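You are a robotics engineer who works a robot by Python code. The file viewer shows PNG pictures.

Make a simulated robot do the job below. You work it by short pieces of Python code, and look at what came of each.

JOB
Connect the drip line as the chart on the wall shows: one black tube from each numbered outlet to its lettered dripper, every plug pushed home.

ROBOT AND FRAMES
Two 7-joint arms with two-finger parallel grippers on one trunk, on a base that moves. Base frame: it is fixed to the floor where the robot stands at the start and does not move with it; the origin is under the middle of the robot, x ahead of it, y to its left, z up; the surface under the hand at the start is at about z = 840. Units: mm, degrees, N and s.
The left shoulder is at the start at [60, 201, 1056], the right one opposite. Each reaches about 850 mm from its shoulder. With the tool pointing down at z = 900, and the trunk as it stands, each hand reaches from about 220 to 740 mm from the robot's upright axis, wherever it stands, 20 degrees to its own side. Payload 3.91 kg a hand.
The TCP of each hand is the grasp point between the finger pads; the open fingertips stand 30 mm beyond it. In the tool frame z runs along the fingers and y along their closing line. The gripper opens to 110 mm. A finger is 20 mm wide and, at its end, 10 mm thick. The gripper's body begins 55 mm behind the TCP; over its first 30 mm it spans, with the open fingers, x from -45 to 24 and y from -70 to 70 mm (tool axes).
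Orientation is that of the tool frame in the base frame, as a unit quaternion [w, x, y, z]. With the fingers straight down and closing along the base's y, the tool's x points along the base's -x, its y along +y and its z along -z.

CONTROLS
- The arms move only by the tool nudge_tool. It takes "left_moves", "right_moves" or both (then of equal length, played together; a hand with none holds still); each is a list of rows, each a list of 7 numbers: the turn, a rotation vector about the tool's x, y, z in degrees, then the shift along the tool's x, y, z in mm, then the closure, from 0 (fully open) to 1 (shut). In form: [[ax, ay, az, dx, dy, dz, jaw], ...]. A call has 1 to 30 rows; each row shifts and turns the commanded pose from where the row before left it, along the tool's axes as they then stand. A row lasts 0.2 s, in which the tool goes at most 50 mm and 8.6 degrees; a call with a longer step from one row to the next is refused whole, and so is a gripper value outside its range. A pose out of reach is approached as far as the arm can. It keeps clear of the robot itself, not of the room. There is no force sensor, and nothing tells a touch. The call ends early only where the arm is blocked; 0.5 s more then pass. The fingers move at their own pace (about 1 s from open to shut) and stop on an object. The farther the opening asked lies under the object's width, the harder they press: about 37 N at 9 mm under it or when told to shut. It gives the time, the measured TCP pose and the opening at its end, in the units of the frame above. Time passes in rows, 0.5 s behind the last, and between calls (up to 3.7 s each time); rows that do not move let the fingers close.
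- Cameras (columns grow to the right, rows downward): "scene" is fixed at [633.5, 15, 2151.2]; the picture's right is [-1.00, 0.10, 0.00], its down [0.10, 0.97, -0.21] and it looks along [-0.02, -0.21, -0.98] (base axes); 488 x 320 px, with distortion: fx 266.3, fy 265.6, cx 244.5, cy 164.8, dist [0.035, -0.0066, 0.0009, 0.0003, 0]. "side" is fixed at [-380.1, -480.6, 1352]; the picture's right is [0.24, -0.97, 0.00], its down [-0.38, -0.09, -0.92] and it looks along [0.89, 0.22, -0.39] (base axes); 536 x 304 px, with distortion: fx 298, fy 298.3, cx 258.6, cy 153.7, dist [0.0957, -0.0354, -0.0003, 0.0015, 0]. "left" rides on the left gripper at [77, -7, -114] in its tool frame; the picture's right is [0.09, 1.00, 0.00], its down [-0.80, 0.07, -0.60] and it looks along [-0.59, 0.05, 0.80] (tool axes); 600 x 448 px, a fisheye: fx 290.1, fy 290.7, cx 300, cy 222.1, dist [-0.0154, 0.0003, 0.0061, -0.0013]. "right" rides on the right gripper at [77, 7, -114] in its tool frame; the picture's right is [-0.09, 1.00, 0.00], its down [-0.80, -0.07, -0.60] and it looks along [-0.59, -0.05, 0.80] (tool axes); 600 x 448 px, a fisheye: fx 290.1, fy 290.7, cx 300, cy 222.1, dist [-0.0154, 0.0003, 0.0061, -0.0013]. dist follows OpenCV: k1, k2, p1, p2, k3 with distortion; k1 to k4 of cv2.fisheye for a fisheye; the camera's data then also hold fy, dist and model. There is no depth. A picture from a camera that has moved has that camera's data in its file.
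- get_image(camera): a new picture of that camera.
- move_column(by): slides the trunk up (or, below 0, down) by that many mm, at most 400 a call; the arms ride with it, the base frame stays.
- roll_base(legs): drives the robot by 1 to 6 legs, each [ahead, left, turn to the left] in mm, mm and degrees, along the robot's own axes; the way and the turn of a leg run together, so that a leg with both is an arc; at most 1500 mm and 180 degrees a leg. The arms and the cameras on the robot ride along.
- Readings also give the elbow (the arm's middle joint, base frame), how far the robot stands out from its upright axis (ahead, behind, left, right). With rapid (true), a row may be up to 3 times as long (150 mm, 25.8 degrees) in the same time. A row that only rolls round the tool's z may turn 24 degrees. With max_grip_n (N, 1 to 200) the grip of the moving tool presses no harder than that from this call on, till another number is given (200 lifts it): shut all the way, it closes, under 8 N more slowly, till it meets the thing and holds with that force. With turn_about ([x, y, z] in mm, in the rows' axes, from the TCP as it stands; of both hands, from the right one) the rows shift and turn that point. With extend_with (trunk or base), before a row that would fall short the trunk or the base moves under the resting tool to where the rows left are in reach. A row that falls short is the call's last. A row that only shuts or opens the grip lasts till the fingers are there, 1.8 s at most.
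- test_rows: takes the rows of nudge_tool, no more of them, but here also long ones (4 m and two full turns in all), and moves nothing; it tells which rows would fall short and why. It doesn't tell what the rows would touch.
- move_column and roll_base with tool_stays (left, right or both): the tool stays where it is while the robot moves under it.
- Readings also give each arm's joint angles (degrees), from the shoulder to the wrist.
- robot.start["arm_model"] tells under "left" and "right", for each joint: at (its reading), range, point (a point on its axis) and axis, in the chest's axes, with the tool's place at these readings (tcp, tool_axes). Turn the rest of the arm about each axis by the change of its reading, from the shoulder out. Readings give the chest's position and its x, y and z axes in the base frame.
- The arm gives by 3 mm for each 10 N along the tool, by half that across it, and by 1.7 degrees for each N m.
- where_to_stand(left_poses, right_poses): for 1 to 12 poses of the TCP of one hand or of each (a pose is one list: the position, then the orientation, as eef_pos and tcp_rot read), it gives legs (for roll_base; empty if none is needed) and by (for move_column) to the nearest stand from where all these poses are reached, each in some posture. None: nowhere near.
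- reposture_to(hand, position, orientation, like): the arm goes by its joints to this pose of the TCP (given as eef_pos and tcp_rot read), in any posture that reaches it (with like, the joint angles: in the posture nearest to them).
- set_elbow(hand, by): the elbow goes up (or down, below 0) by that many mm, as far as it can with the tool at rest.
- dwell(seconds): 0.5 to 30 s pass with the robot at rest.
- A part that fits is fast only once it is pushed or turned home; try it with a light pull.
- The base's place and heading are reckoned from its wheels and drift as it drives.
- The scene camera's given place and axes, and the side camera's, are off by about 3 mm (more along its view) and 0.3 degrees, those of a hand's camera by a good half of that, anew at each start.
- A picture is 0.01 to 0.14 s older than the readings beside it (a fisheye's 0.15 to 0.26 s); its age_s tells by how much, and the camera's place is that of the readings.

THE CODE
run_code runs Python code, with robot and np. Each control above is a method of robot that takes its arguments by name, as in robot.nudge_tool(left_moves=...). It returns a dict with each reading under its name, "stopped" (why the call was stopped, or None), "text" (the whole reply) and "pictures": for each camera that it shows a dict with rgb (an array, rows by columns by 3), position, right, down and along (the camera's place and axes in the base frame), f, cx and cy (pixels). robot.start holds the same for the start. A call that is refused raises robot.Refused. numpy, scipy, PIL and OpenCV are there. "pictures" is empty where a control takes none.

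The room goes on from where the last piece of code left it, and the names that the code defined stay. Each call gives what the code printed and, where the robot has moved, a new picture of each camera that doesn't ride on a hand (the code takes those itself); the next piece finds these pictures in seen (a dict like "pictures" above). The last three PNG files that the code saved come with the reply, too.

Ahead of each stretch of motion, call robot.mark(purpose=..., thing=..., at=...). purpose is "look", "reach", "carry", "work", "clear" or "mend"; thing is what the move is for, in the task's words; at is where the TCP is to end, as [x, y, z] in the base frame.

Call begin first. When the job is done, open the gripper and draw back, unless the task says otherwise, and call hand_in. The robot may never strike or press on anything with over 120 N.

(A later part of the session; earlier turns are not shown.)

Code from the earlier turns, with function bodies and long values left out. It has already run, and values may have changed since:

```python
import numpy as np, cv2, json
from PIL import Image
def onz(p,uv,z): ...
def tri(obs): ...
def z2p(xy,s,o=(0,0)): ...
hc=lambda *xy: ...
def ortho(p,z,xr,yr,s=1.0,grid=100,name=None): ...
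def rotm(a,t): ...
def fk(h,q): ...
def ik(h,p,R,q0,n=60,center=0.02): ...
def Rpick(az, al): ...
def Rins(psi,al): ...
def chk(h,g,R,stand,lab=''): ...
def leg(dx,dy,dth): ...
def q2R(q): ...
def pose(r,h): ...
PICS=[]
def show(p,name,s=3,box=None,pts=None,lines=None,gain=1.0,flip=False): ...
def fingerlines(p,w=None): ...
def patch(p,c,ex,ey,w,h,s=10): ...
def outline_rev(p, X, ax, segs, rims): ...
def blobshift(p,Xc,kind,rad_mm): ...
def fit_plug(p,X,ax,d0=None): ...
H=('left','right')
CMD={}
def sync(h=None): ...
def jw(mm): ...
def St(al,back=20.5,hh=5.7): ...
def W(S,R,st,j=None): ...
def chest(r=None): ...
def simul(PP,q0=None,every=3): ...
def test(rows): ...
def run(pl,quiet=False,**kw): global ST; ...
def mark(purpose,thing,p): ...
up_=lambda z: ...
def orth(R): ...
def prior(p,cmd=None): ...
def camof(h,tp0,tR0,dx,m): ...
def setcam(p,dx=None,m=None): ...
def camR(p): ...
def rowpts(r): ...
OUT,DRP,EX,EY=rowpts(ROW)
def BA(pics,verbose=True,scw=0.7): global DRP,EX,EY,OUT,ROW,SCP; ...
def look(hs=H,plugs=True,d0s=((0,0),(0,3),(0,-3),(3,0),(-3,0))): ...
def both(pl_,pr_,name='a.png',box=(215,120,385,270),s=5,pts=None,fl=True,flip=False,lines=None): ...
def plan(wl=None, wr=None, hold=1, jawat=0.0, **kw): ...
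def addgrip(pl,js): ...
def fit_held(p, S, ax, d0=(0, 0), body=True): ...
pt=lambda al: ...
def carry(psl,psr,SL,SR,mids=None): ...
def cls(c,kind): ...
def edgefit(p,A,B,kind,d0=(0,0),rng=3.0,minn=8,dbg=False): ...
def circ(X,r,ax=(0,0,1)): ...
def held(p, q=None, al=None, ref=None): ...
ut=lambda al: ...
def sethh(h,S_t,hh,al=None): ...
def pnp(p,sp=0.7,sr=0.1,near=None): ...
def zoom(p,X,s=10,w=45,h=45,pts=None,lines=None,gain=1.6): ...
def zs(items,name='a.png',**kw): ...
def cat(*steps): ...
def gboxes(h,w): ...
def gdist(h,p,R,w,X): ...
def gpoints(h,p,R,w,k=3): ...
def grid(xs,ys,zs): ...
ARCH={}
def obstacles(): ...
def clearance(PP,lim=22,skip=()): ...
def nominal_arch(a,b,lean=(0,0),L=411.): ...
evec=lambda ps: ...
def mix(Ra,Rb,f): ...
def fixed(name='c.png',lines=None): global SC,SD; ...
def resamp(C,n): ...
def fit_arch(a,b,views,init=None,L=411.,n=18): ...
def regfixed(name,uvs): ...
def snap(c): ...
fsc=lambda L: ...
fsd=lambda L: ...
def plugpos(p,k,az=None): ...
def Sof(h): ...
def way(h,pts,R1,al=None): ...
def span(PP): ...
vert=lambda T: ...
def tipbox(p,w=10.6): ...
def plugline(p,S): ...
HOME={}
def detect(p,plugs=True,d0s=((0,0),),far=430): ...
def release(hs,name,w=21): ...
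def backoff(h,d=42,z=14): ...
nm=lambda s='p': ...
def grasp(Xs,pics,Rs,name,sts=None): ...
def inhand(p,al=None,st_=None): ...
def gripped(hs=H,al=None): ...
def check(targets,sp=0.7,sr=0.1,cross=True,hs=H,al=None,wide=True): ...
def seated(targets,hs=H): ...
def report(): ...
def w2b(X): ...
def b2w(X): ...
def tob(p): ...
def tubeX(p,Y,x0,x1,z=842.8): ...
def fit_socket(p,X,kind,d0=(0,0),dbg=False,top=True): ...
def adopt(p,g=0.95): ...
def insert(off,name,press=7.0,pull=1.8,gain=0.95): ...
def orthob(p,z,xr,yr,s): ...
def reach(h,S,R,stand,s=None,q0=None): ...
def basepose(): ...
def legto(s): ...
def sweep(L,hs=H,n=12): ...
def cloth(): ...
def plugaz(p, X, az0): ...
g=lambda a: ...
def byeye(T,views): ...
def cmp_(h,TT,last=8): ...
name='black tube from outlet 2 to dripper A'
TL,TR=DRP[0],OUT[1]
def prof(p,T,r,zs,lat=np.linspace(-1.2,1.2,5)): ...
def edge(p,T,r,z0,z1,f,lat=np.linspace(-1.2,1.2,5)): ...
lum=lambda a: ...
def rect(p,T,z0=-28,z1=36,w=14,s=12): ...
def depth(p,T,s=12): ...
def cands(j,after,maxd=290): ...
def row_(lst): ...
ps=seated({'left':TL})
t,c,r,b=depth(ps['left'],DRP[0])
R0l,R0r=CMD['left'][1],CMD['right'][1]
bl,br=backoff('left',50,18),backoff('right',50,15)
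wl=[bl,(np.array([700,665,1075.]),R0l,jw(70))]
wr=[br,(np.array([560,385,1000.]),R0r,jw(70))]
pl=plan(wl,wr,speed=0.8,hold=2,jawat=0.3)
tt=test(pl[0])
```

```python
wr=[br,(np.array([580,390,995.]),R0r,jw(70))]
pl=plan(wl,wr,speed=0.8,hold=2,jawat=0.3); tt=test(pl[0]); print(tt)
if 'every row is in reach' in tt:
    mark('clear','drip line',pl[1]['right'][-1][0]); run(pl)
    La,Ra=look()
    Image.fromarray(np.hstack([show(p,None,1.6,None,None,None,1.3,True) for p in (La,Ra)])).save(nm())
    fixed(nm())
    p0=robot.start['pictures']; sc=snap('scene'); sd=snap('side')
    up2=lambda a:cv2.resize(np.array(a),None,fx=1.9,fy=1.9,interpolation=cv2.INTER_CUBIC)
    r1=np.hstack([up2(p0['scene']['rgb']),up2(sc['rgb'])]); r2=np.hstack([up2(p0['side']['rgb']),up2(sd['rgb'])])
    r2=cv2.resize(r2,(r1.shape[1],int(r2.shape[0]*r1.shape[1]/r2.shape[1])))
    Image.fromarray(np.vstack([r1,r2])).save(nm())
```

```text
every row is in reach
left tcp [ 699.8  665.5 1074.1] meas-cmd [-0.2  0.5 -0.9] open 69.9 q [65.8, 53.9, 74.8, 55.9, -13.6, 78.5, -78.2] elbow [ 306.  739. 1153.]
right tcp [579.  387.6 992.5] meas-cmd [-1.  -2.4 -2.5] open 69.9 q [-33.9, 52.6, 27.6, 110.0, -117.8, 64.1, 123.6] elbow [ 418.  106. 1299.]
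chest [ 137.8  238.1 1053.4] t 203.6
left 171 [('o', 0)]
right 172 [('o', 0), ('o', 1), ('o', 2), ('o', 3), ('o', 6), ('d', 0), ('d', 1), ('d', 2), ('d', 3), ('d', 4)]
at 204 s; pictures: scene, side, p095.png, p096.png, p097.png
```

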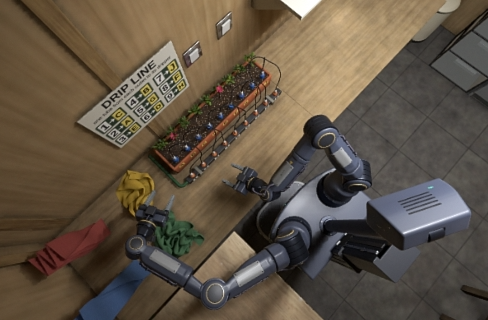

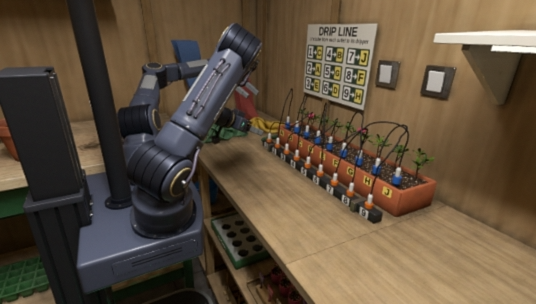

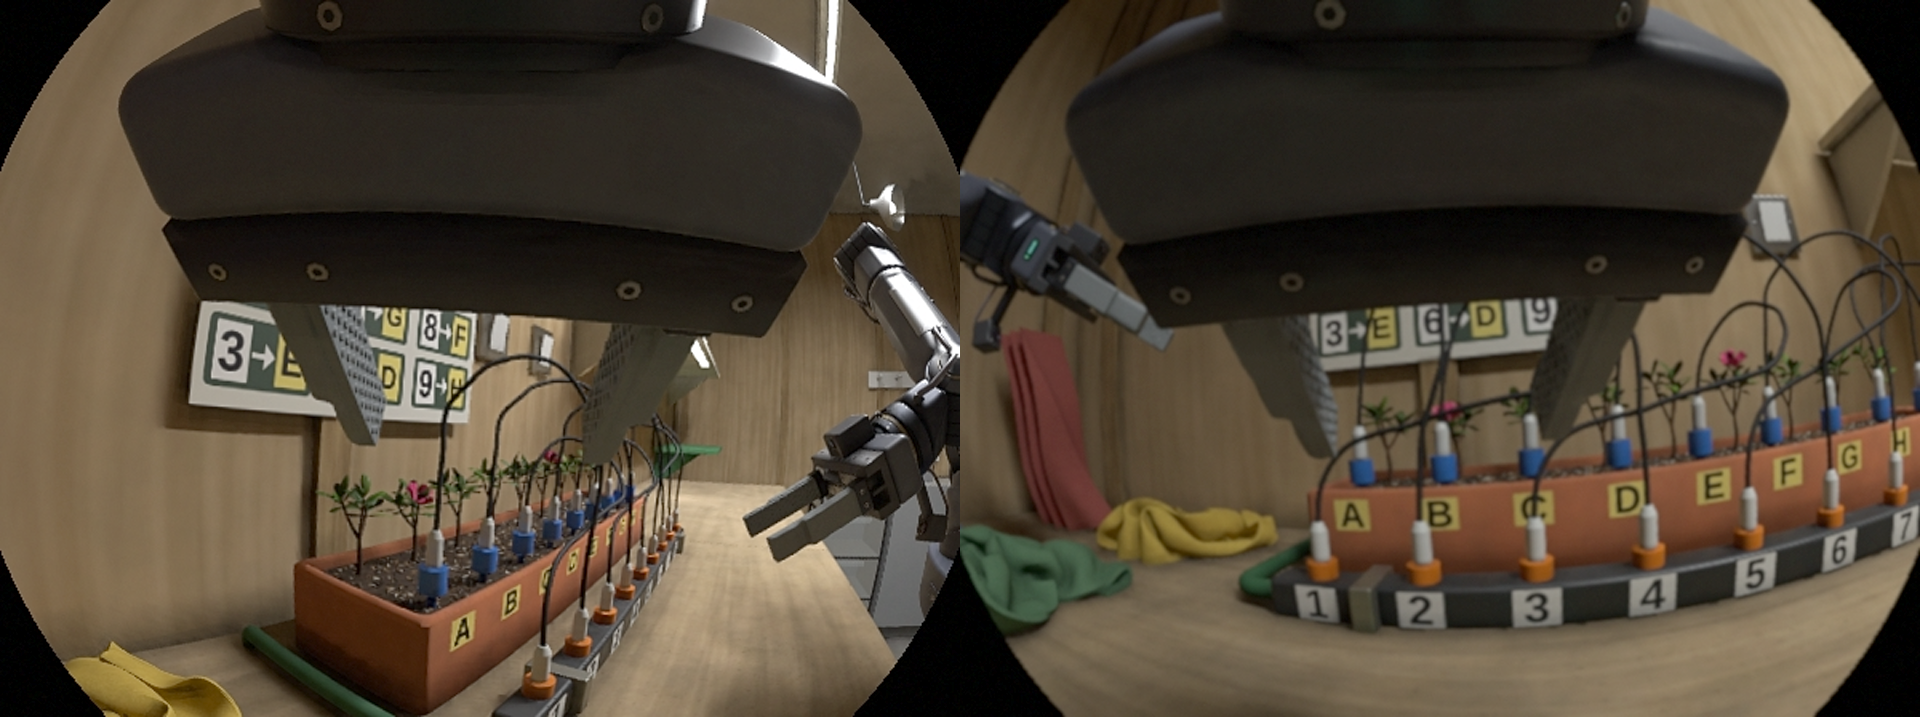

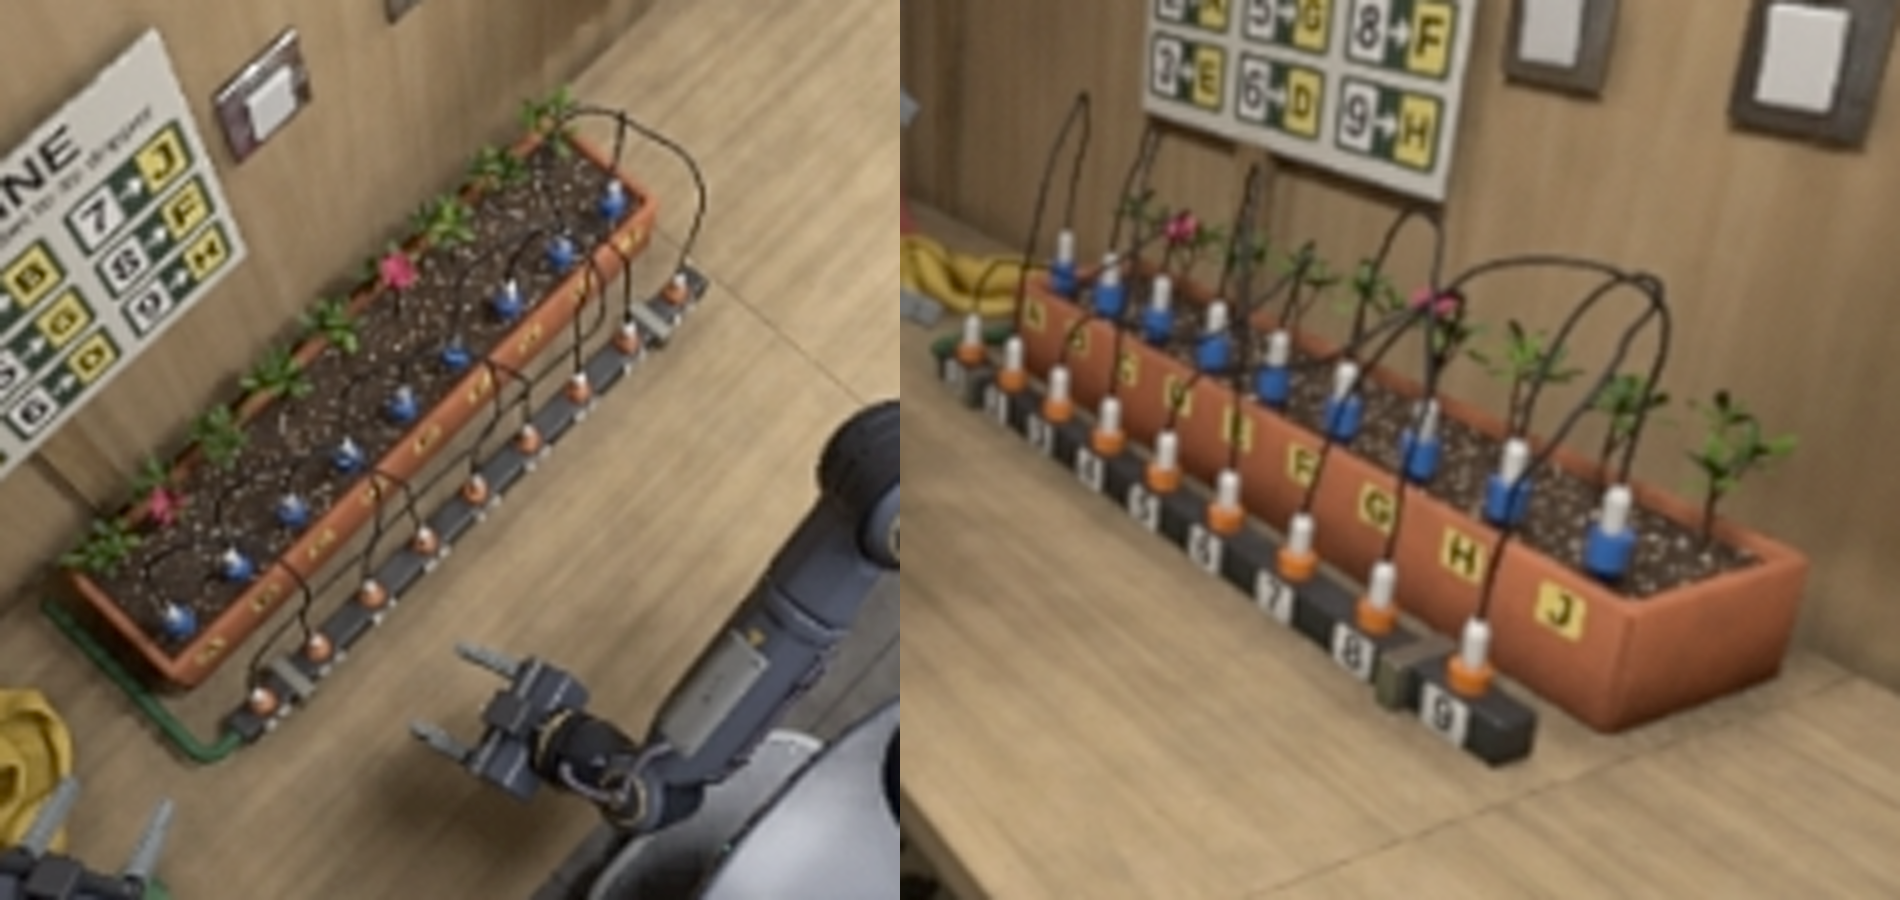

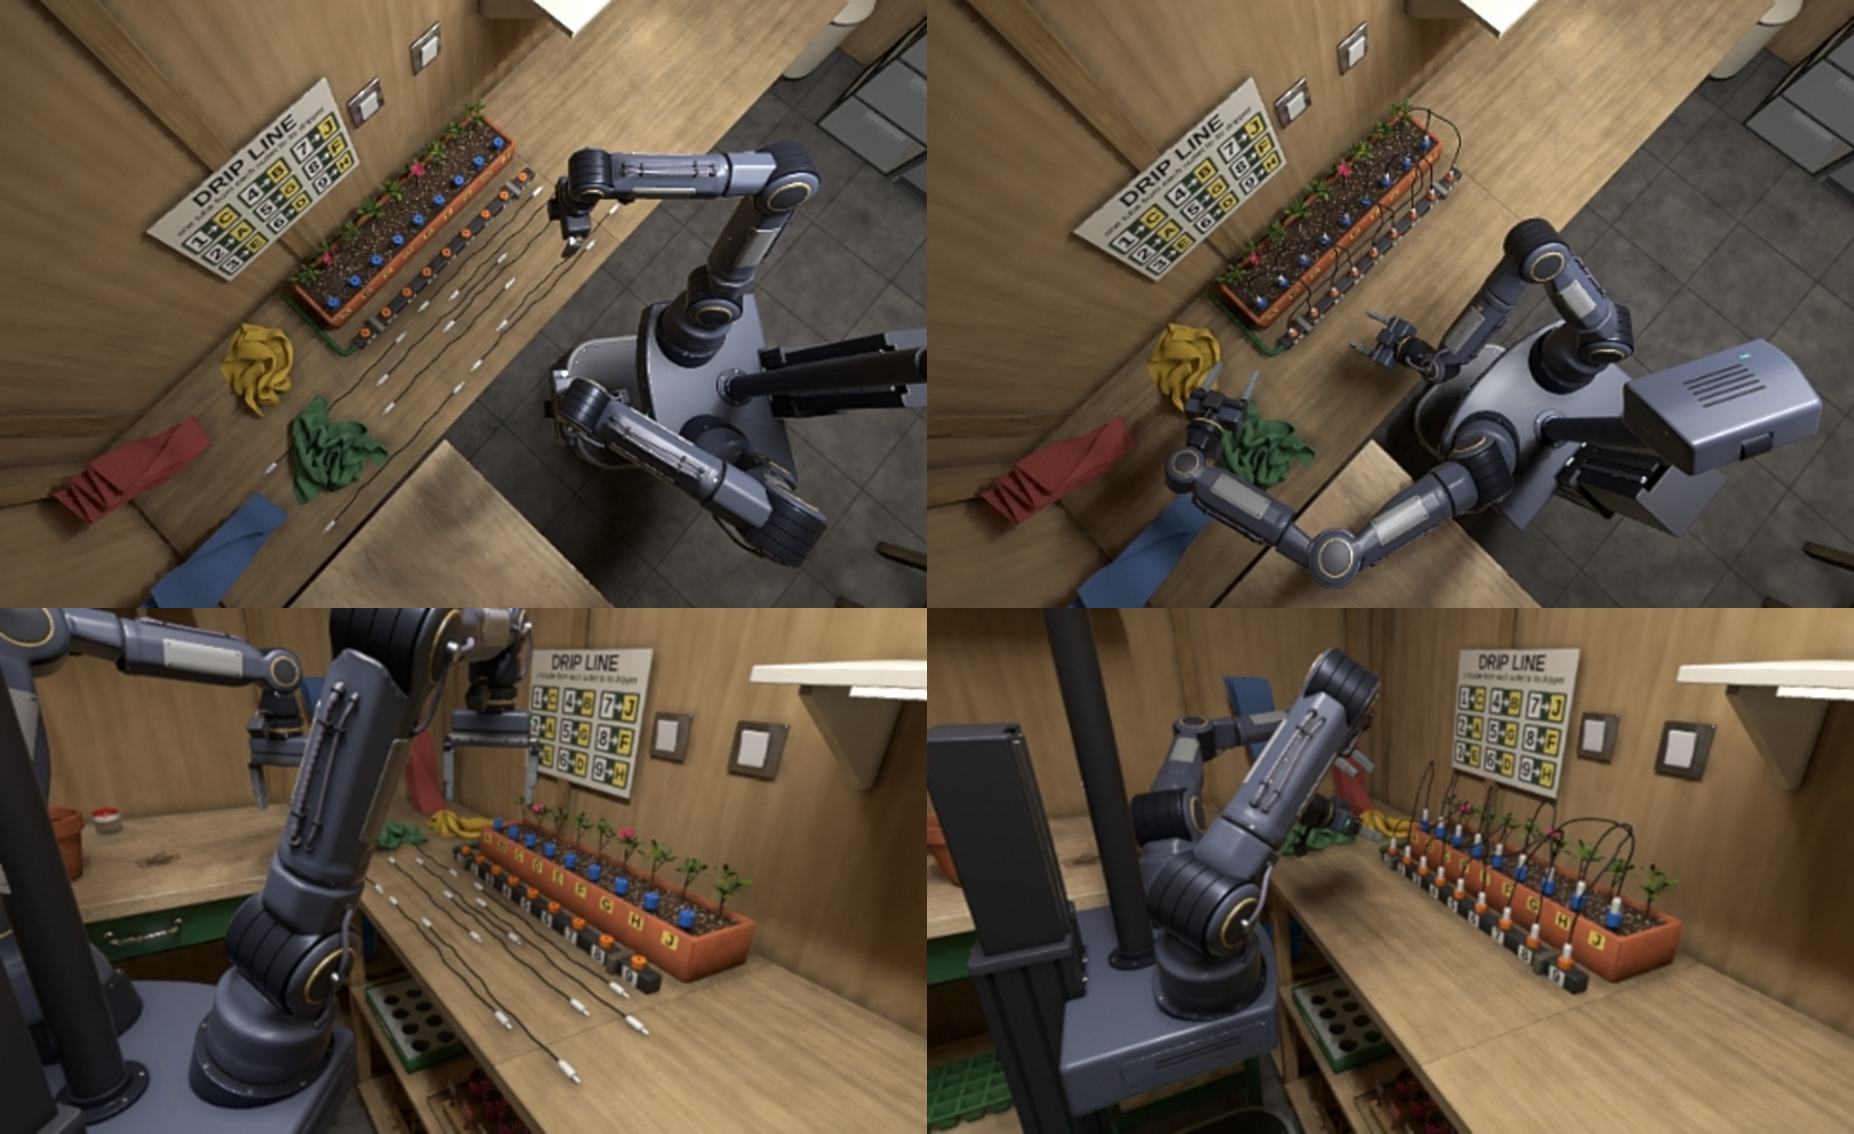

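```python
acc={c:np.mean([snap(c)['rgb'].astype(float) for _ in range(4)],0).astype('uint8') for c in('scene','side','right')}
a=cv2.resize(acc['scene'][35:155,72:195],None,fx=7,fy=7,interpolation=cv2.INTER_CUBIC)
M=cv2.getRotationMatrix2D((430,420),-38,1); a=cv2.warpAffine(a,M,(a.shape[1],a.shape[0]))
b=cv2.resize(acc['side'][20:115,300:385],(752,840),interpolation=cv2.INTER_CUBIC)
Image.fromarray(np.hstack([a,b])).save(nm())
r=acc['right'][::-1,::-1][200:410,200:600]
Image.fromarray(g(cv2.resize(r,None,fx=4.8,fy=4.8,interpolation=cv2.INTER_CUBIC))).save(nm()); cloth()
```

```text
at 204 s; pictures: p098.png, p099.png, p100.png
```

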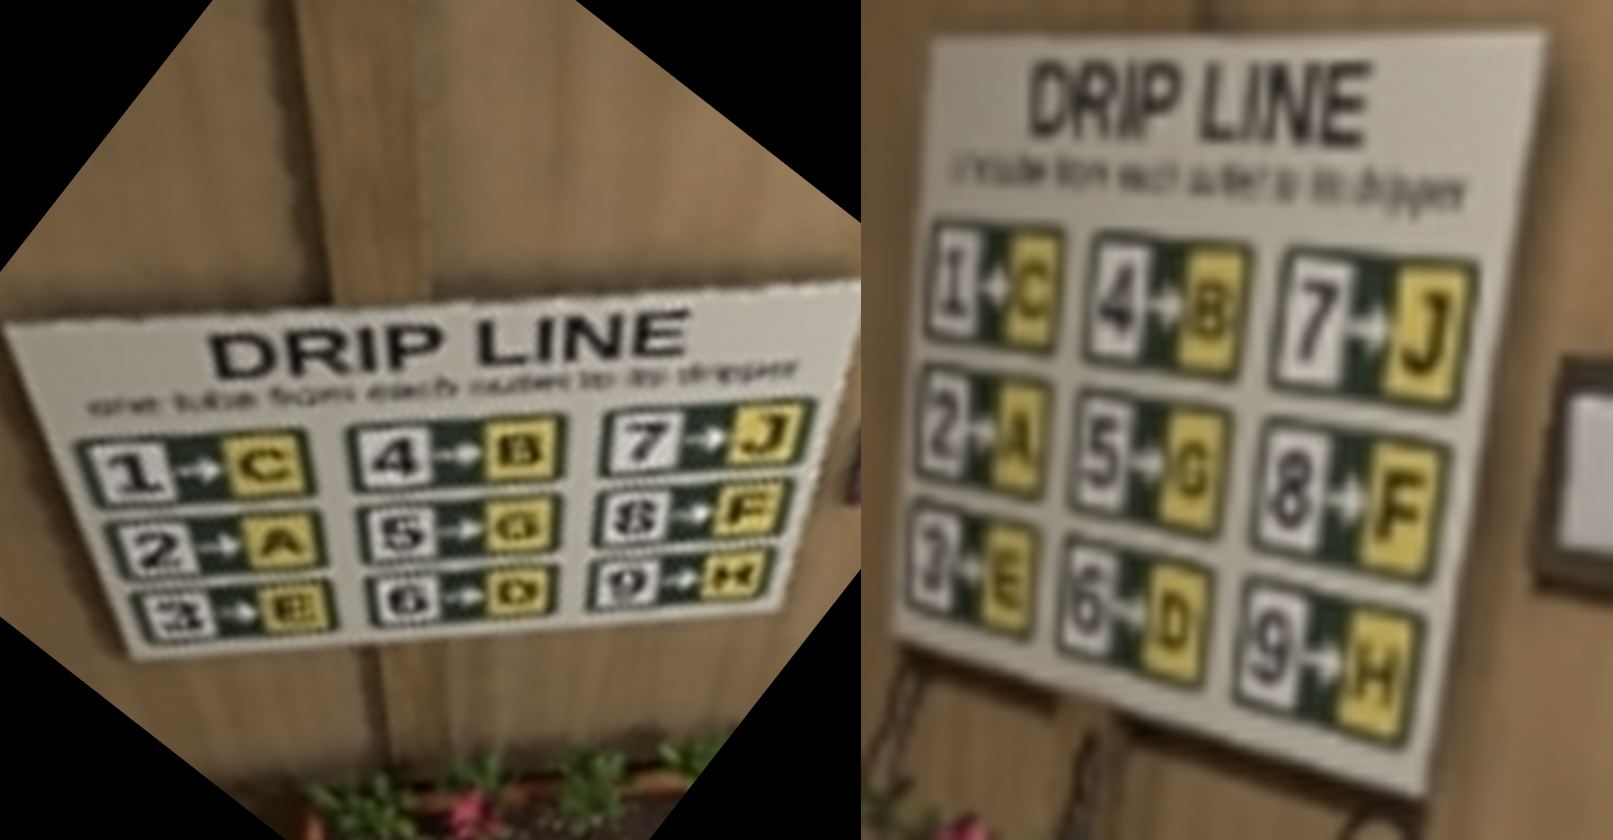

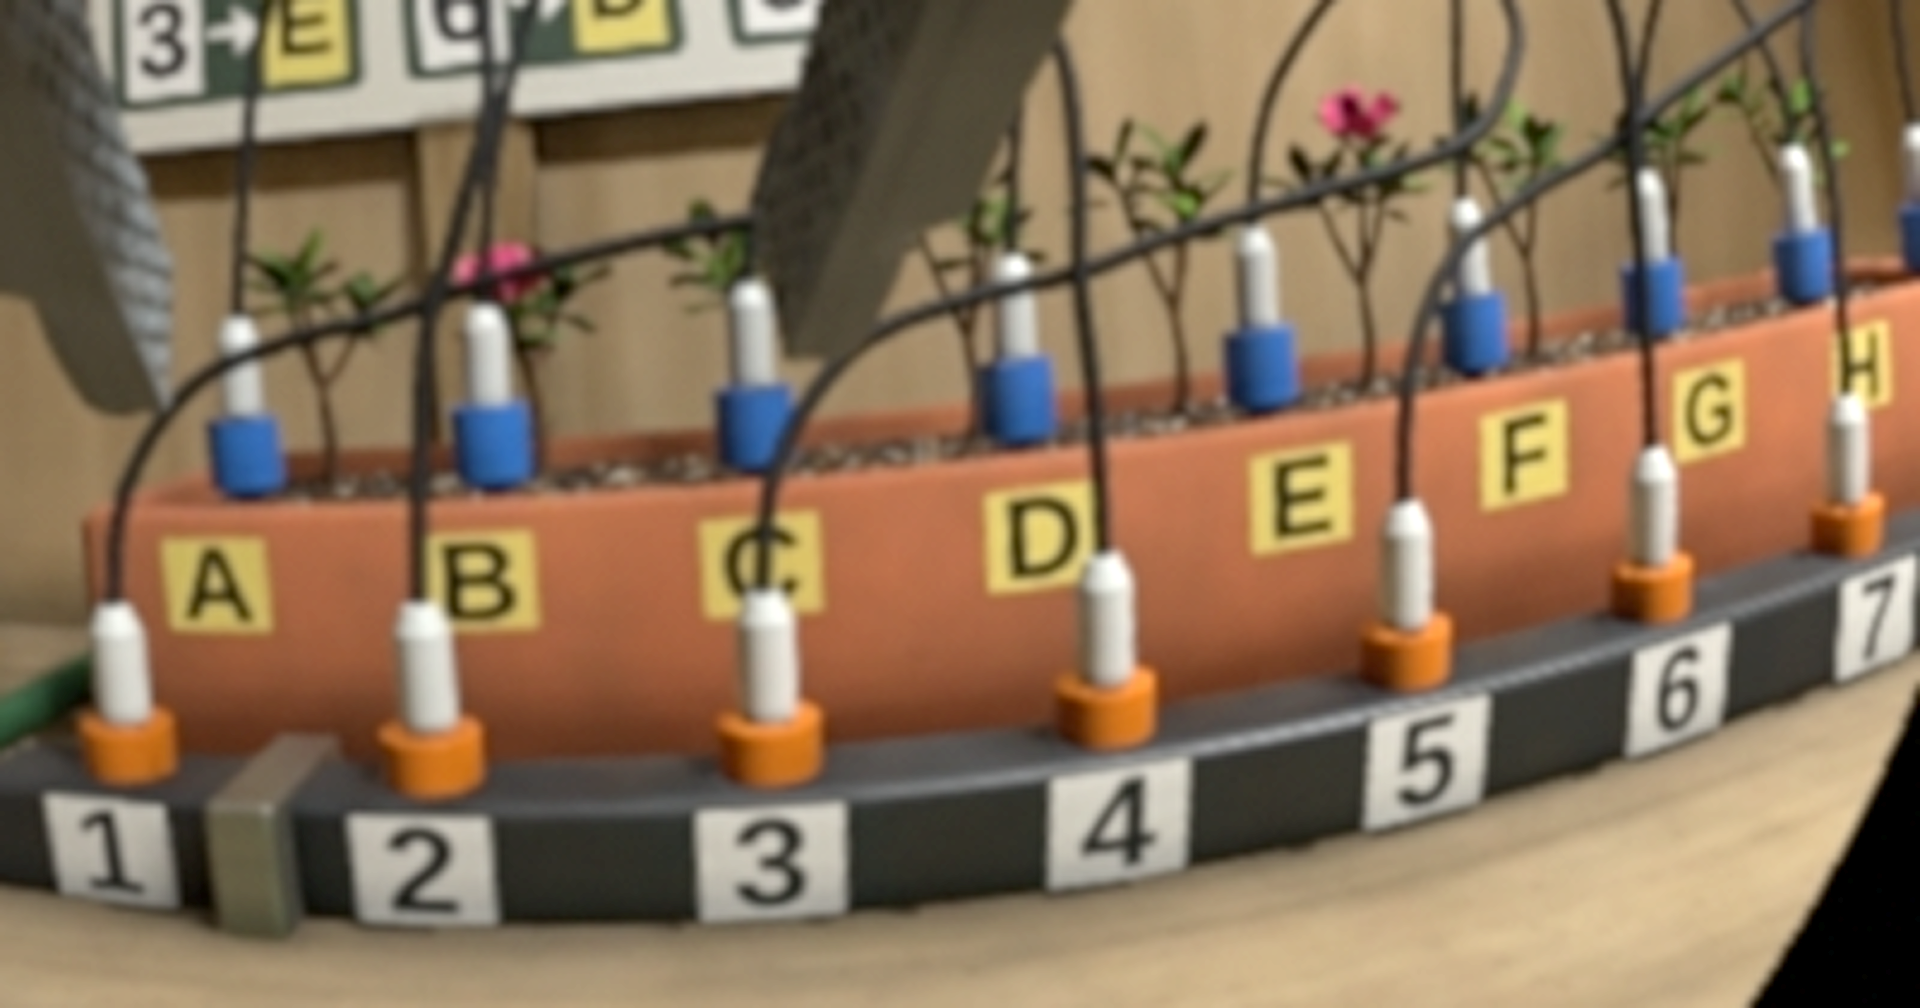

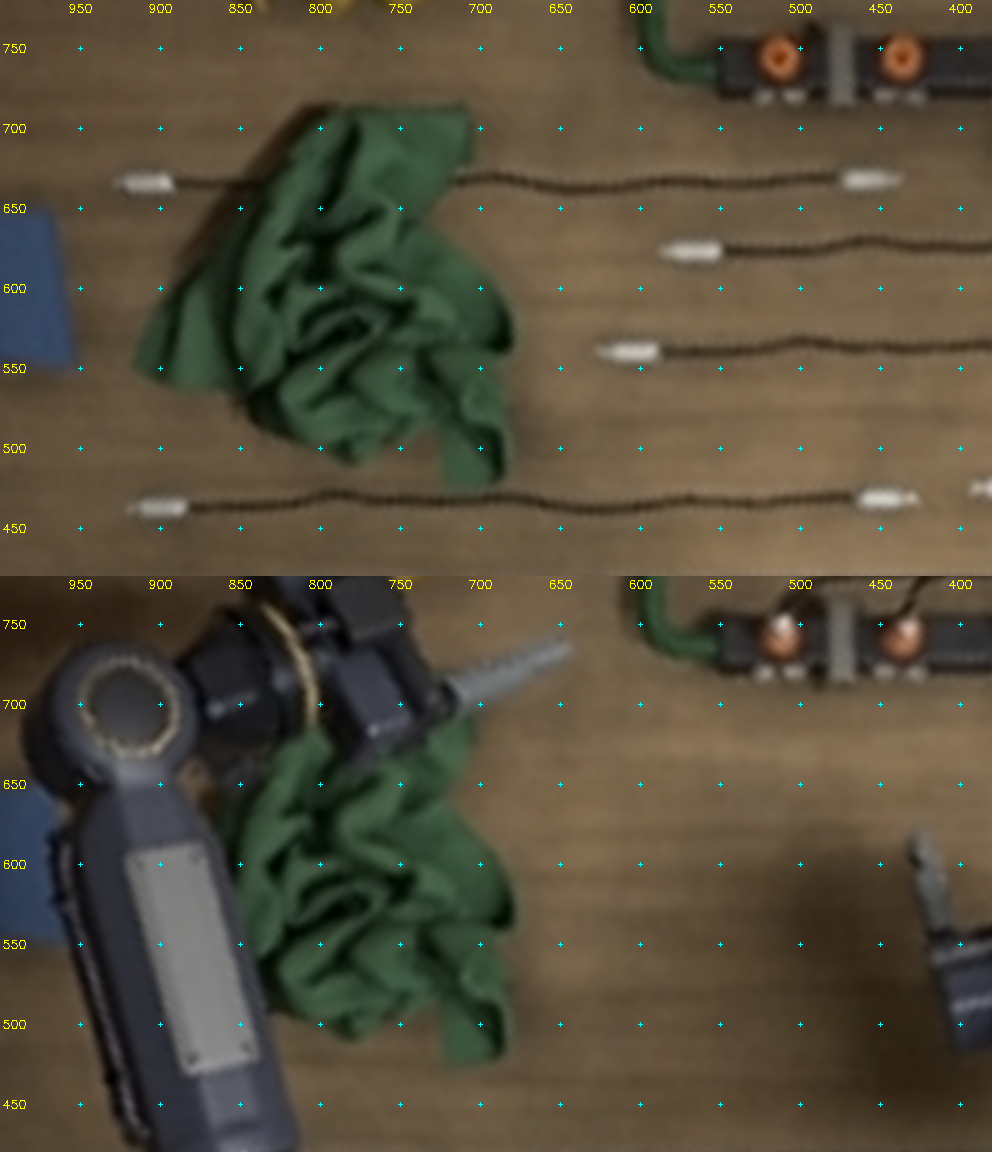

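Request:
hand_in()

```text
Handed in.
```

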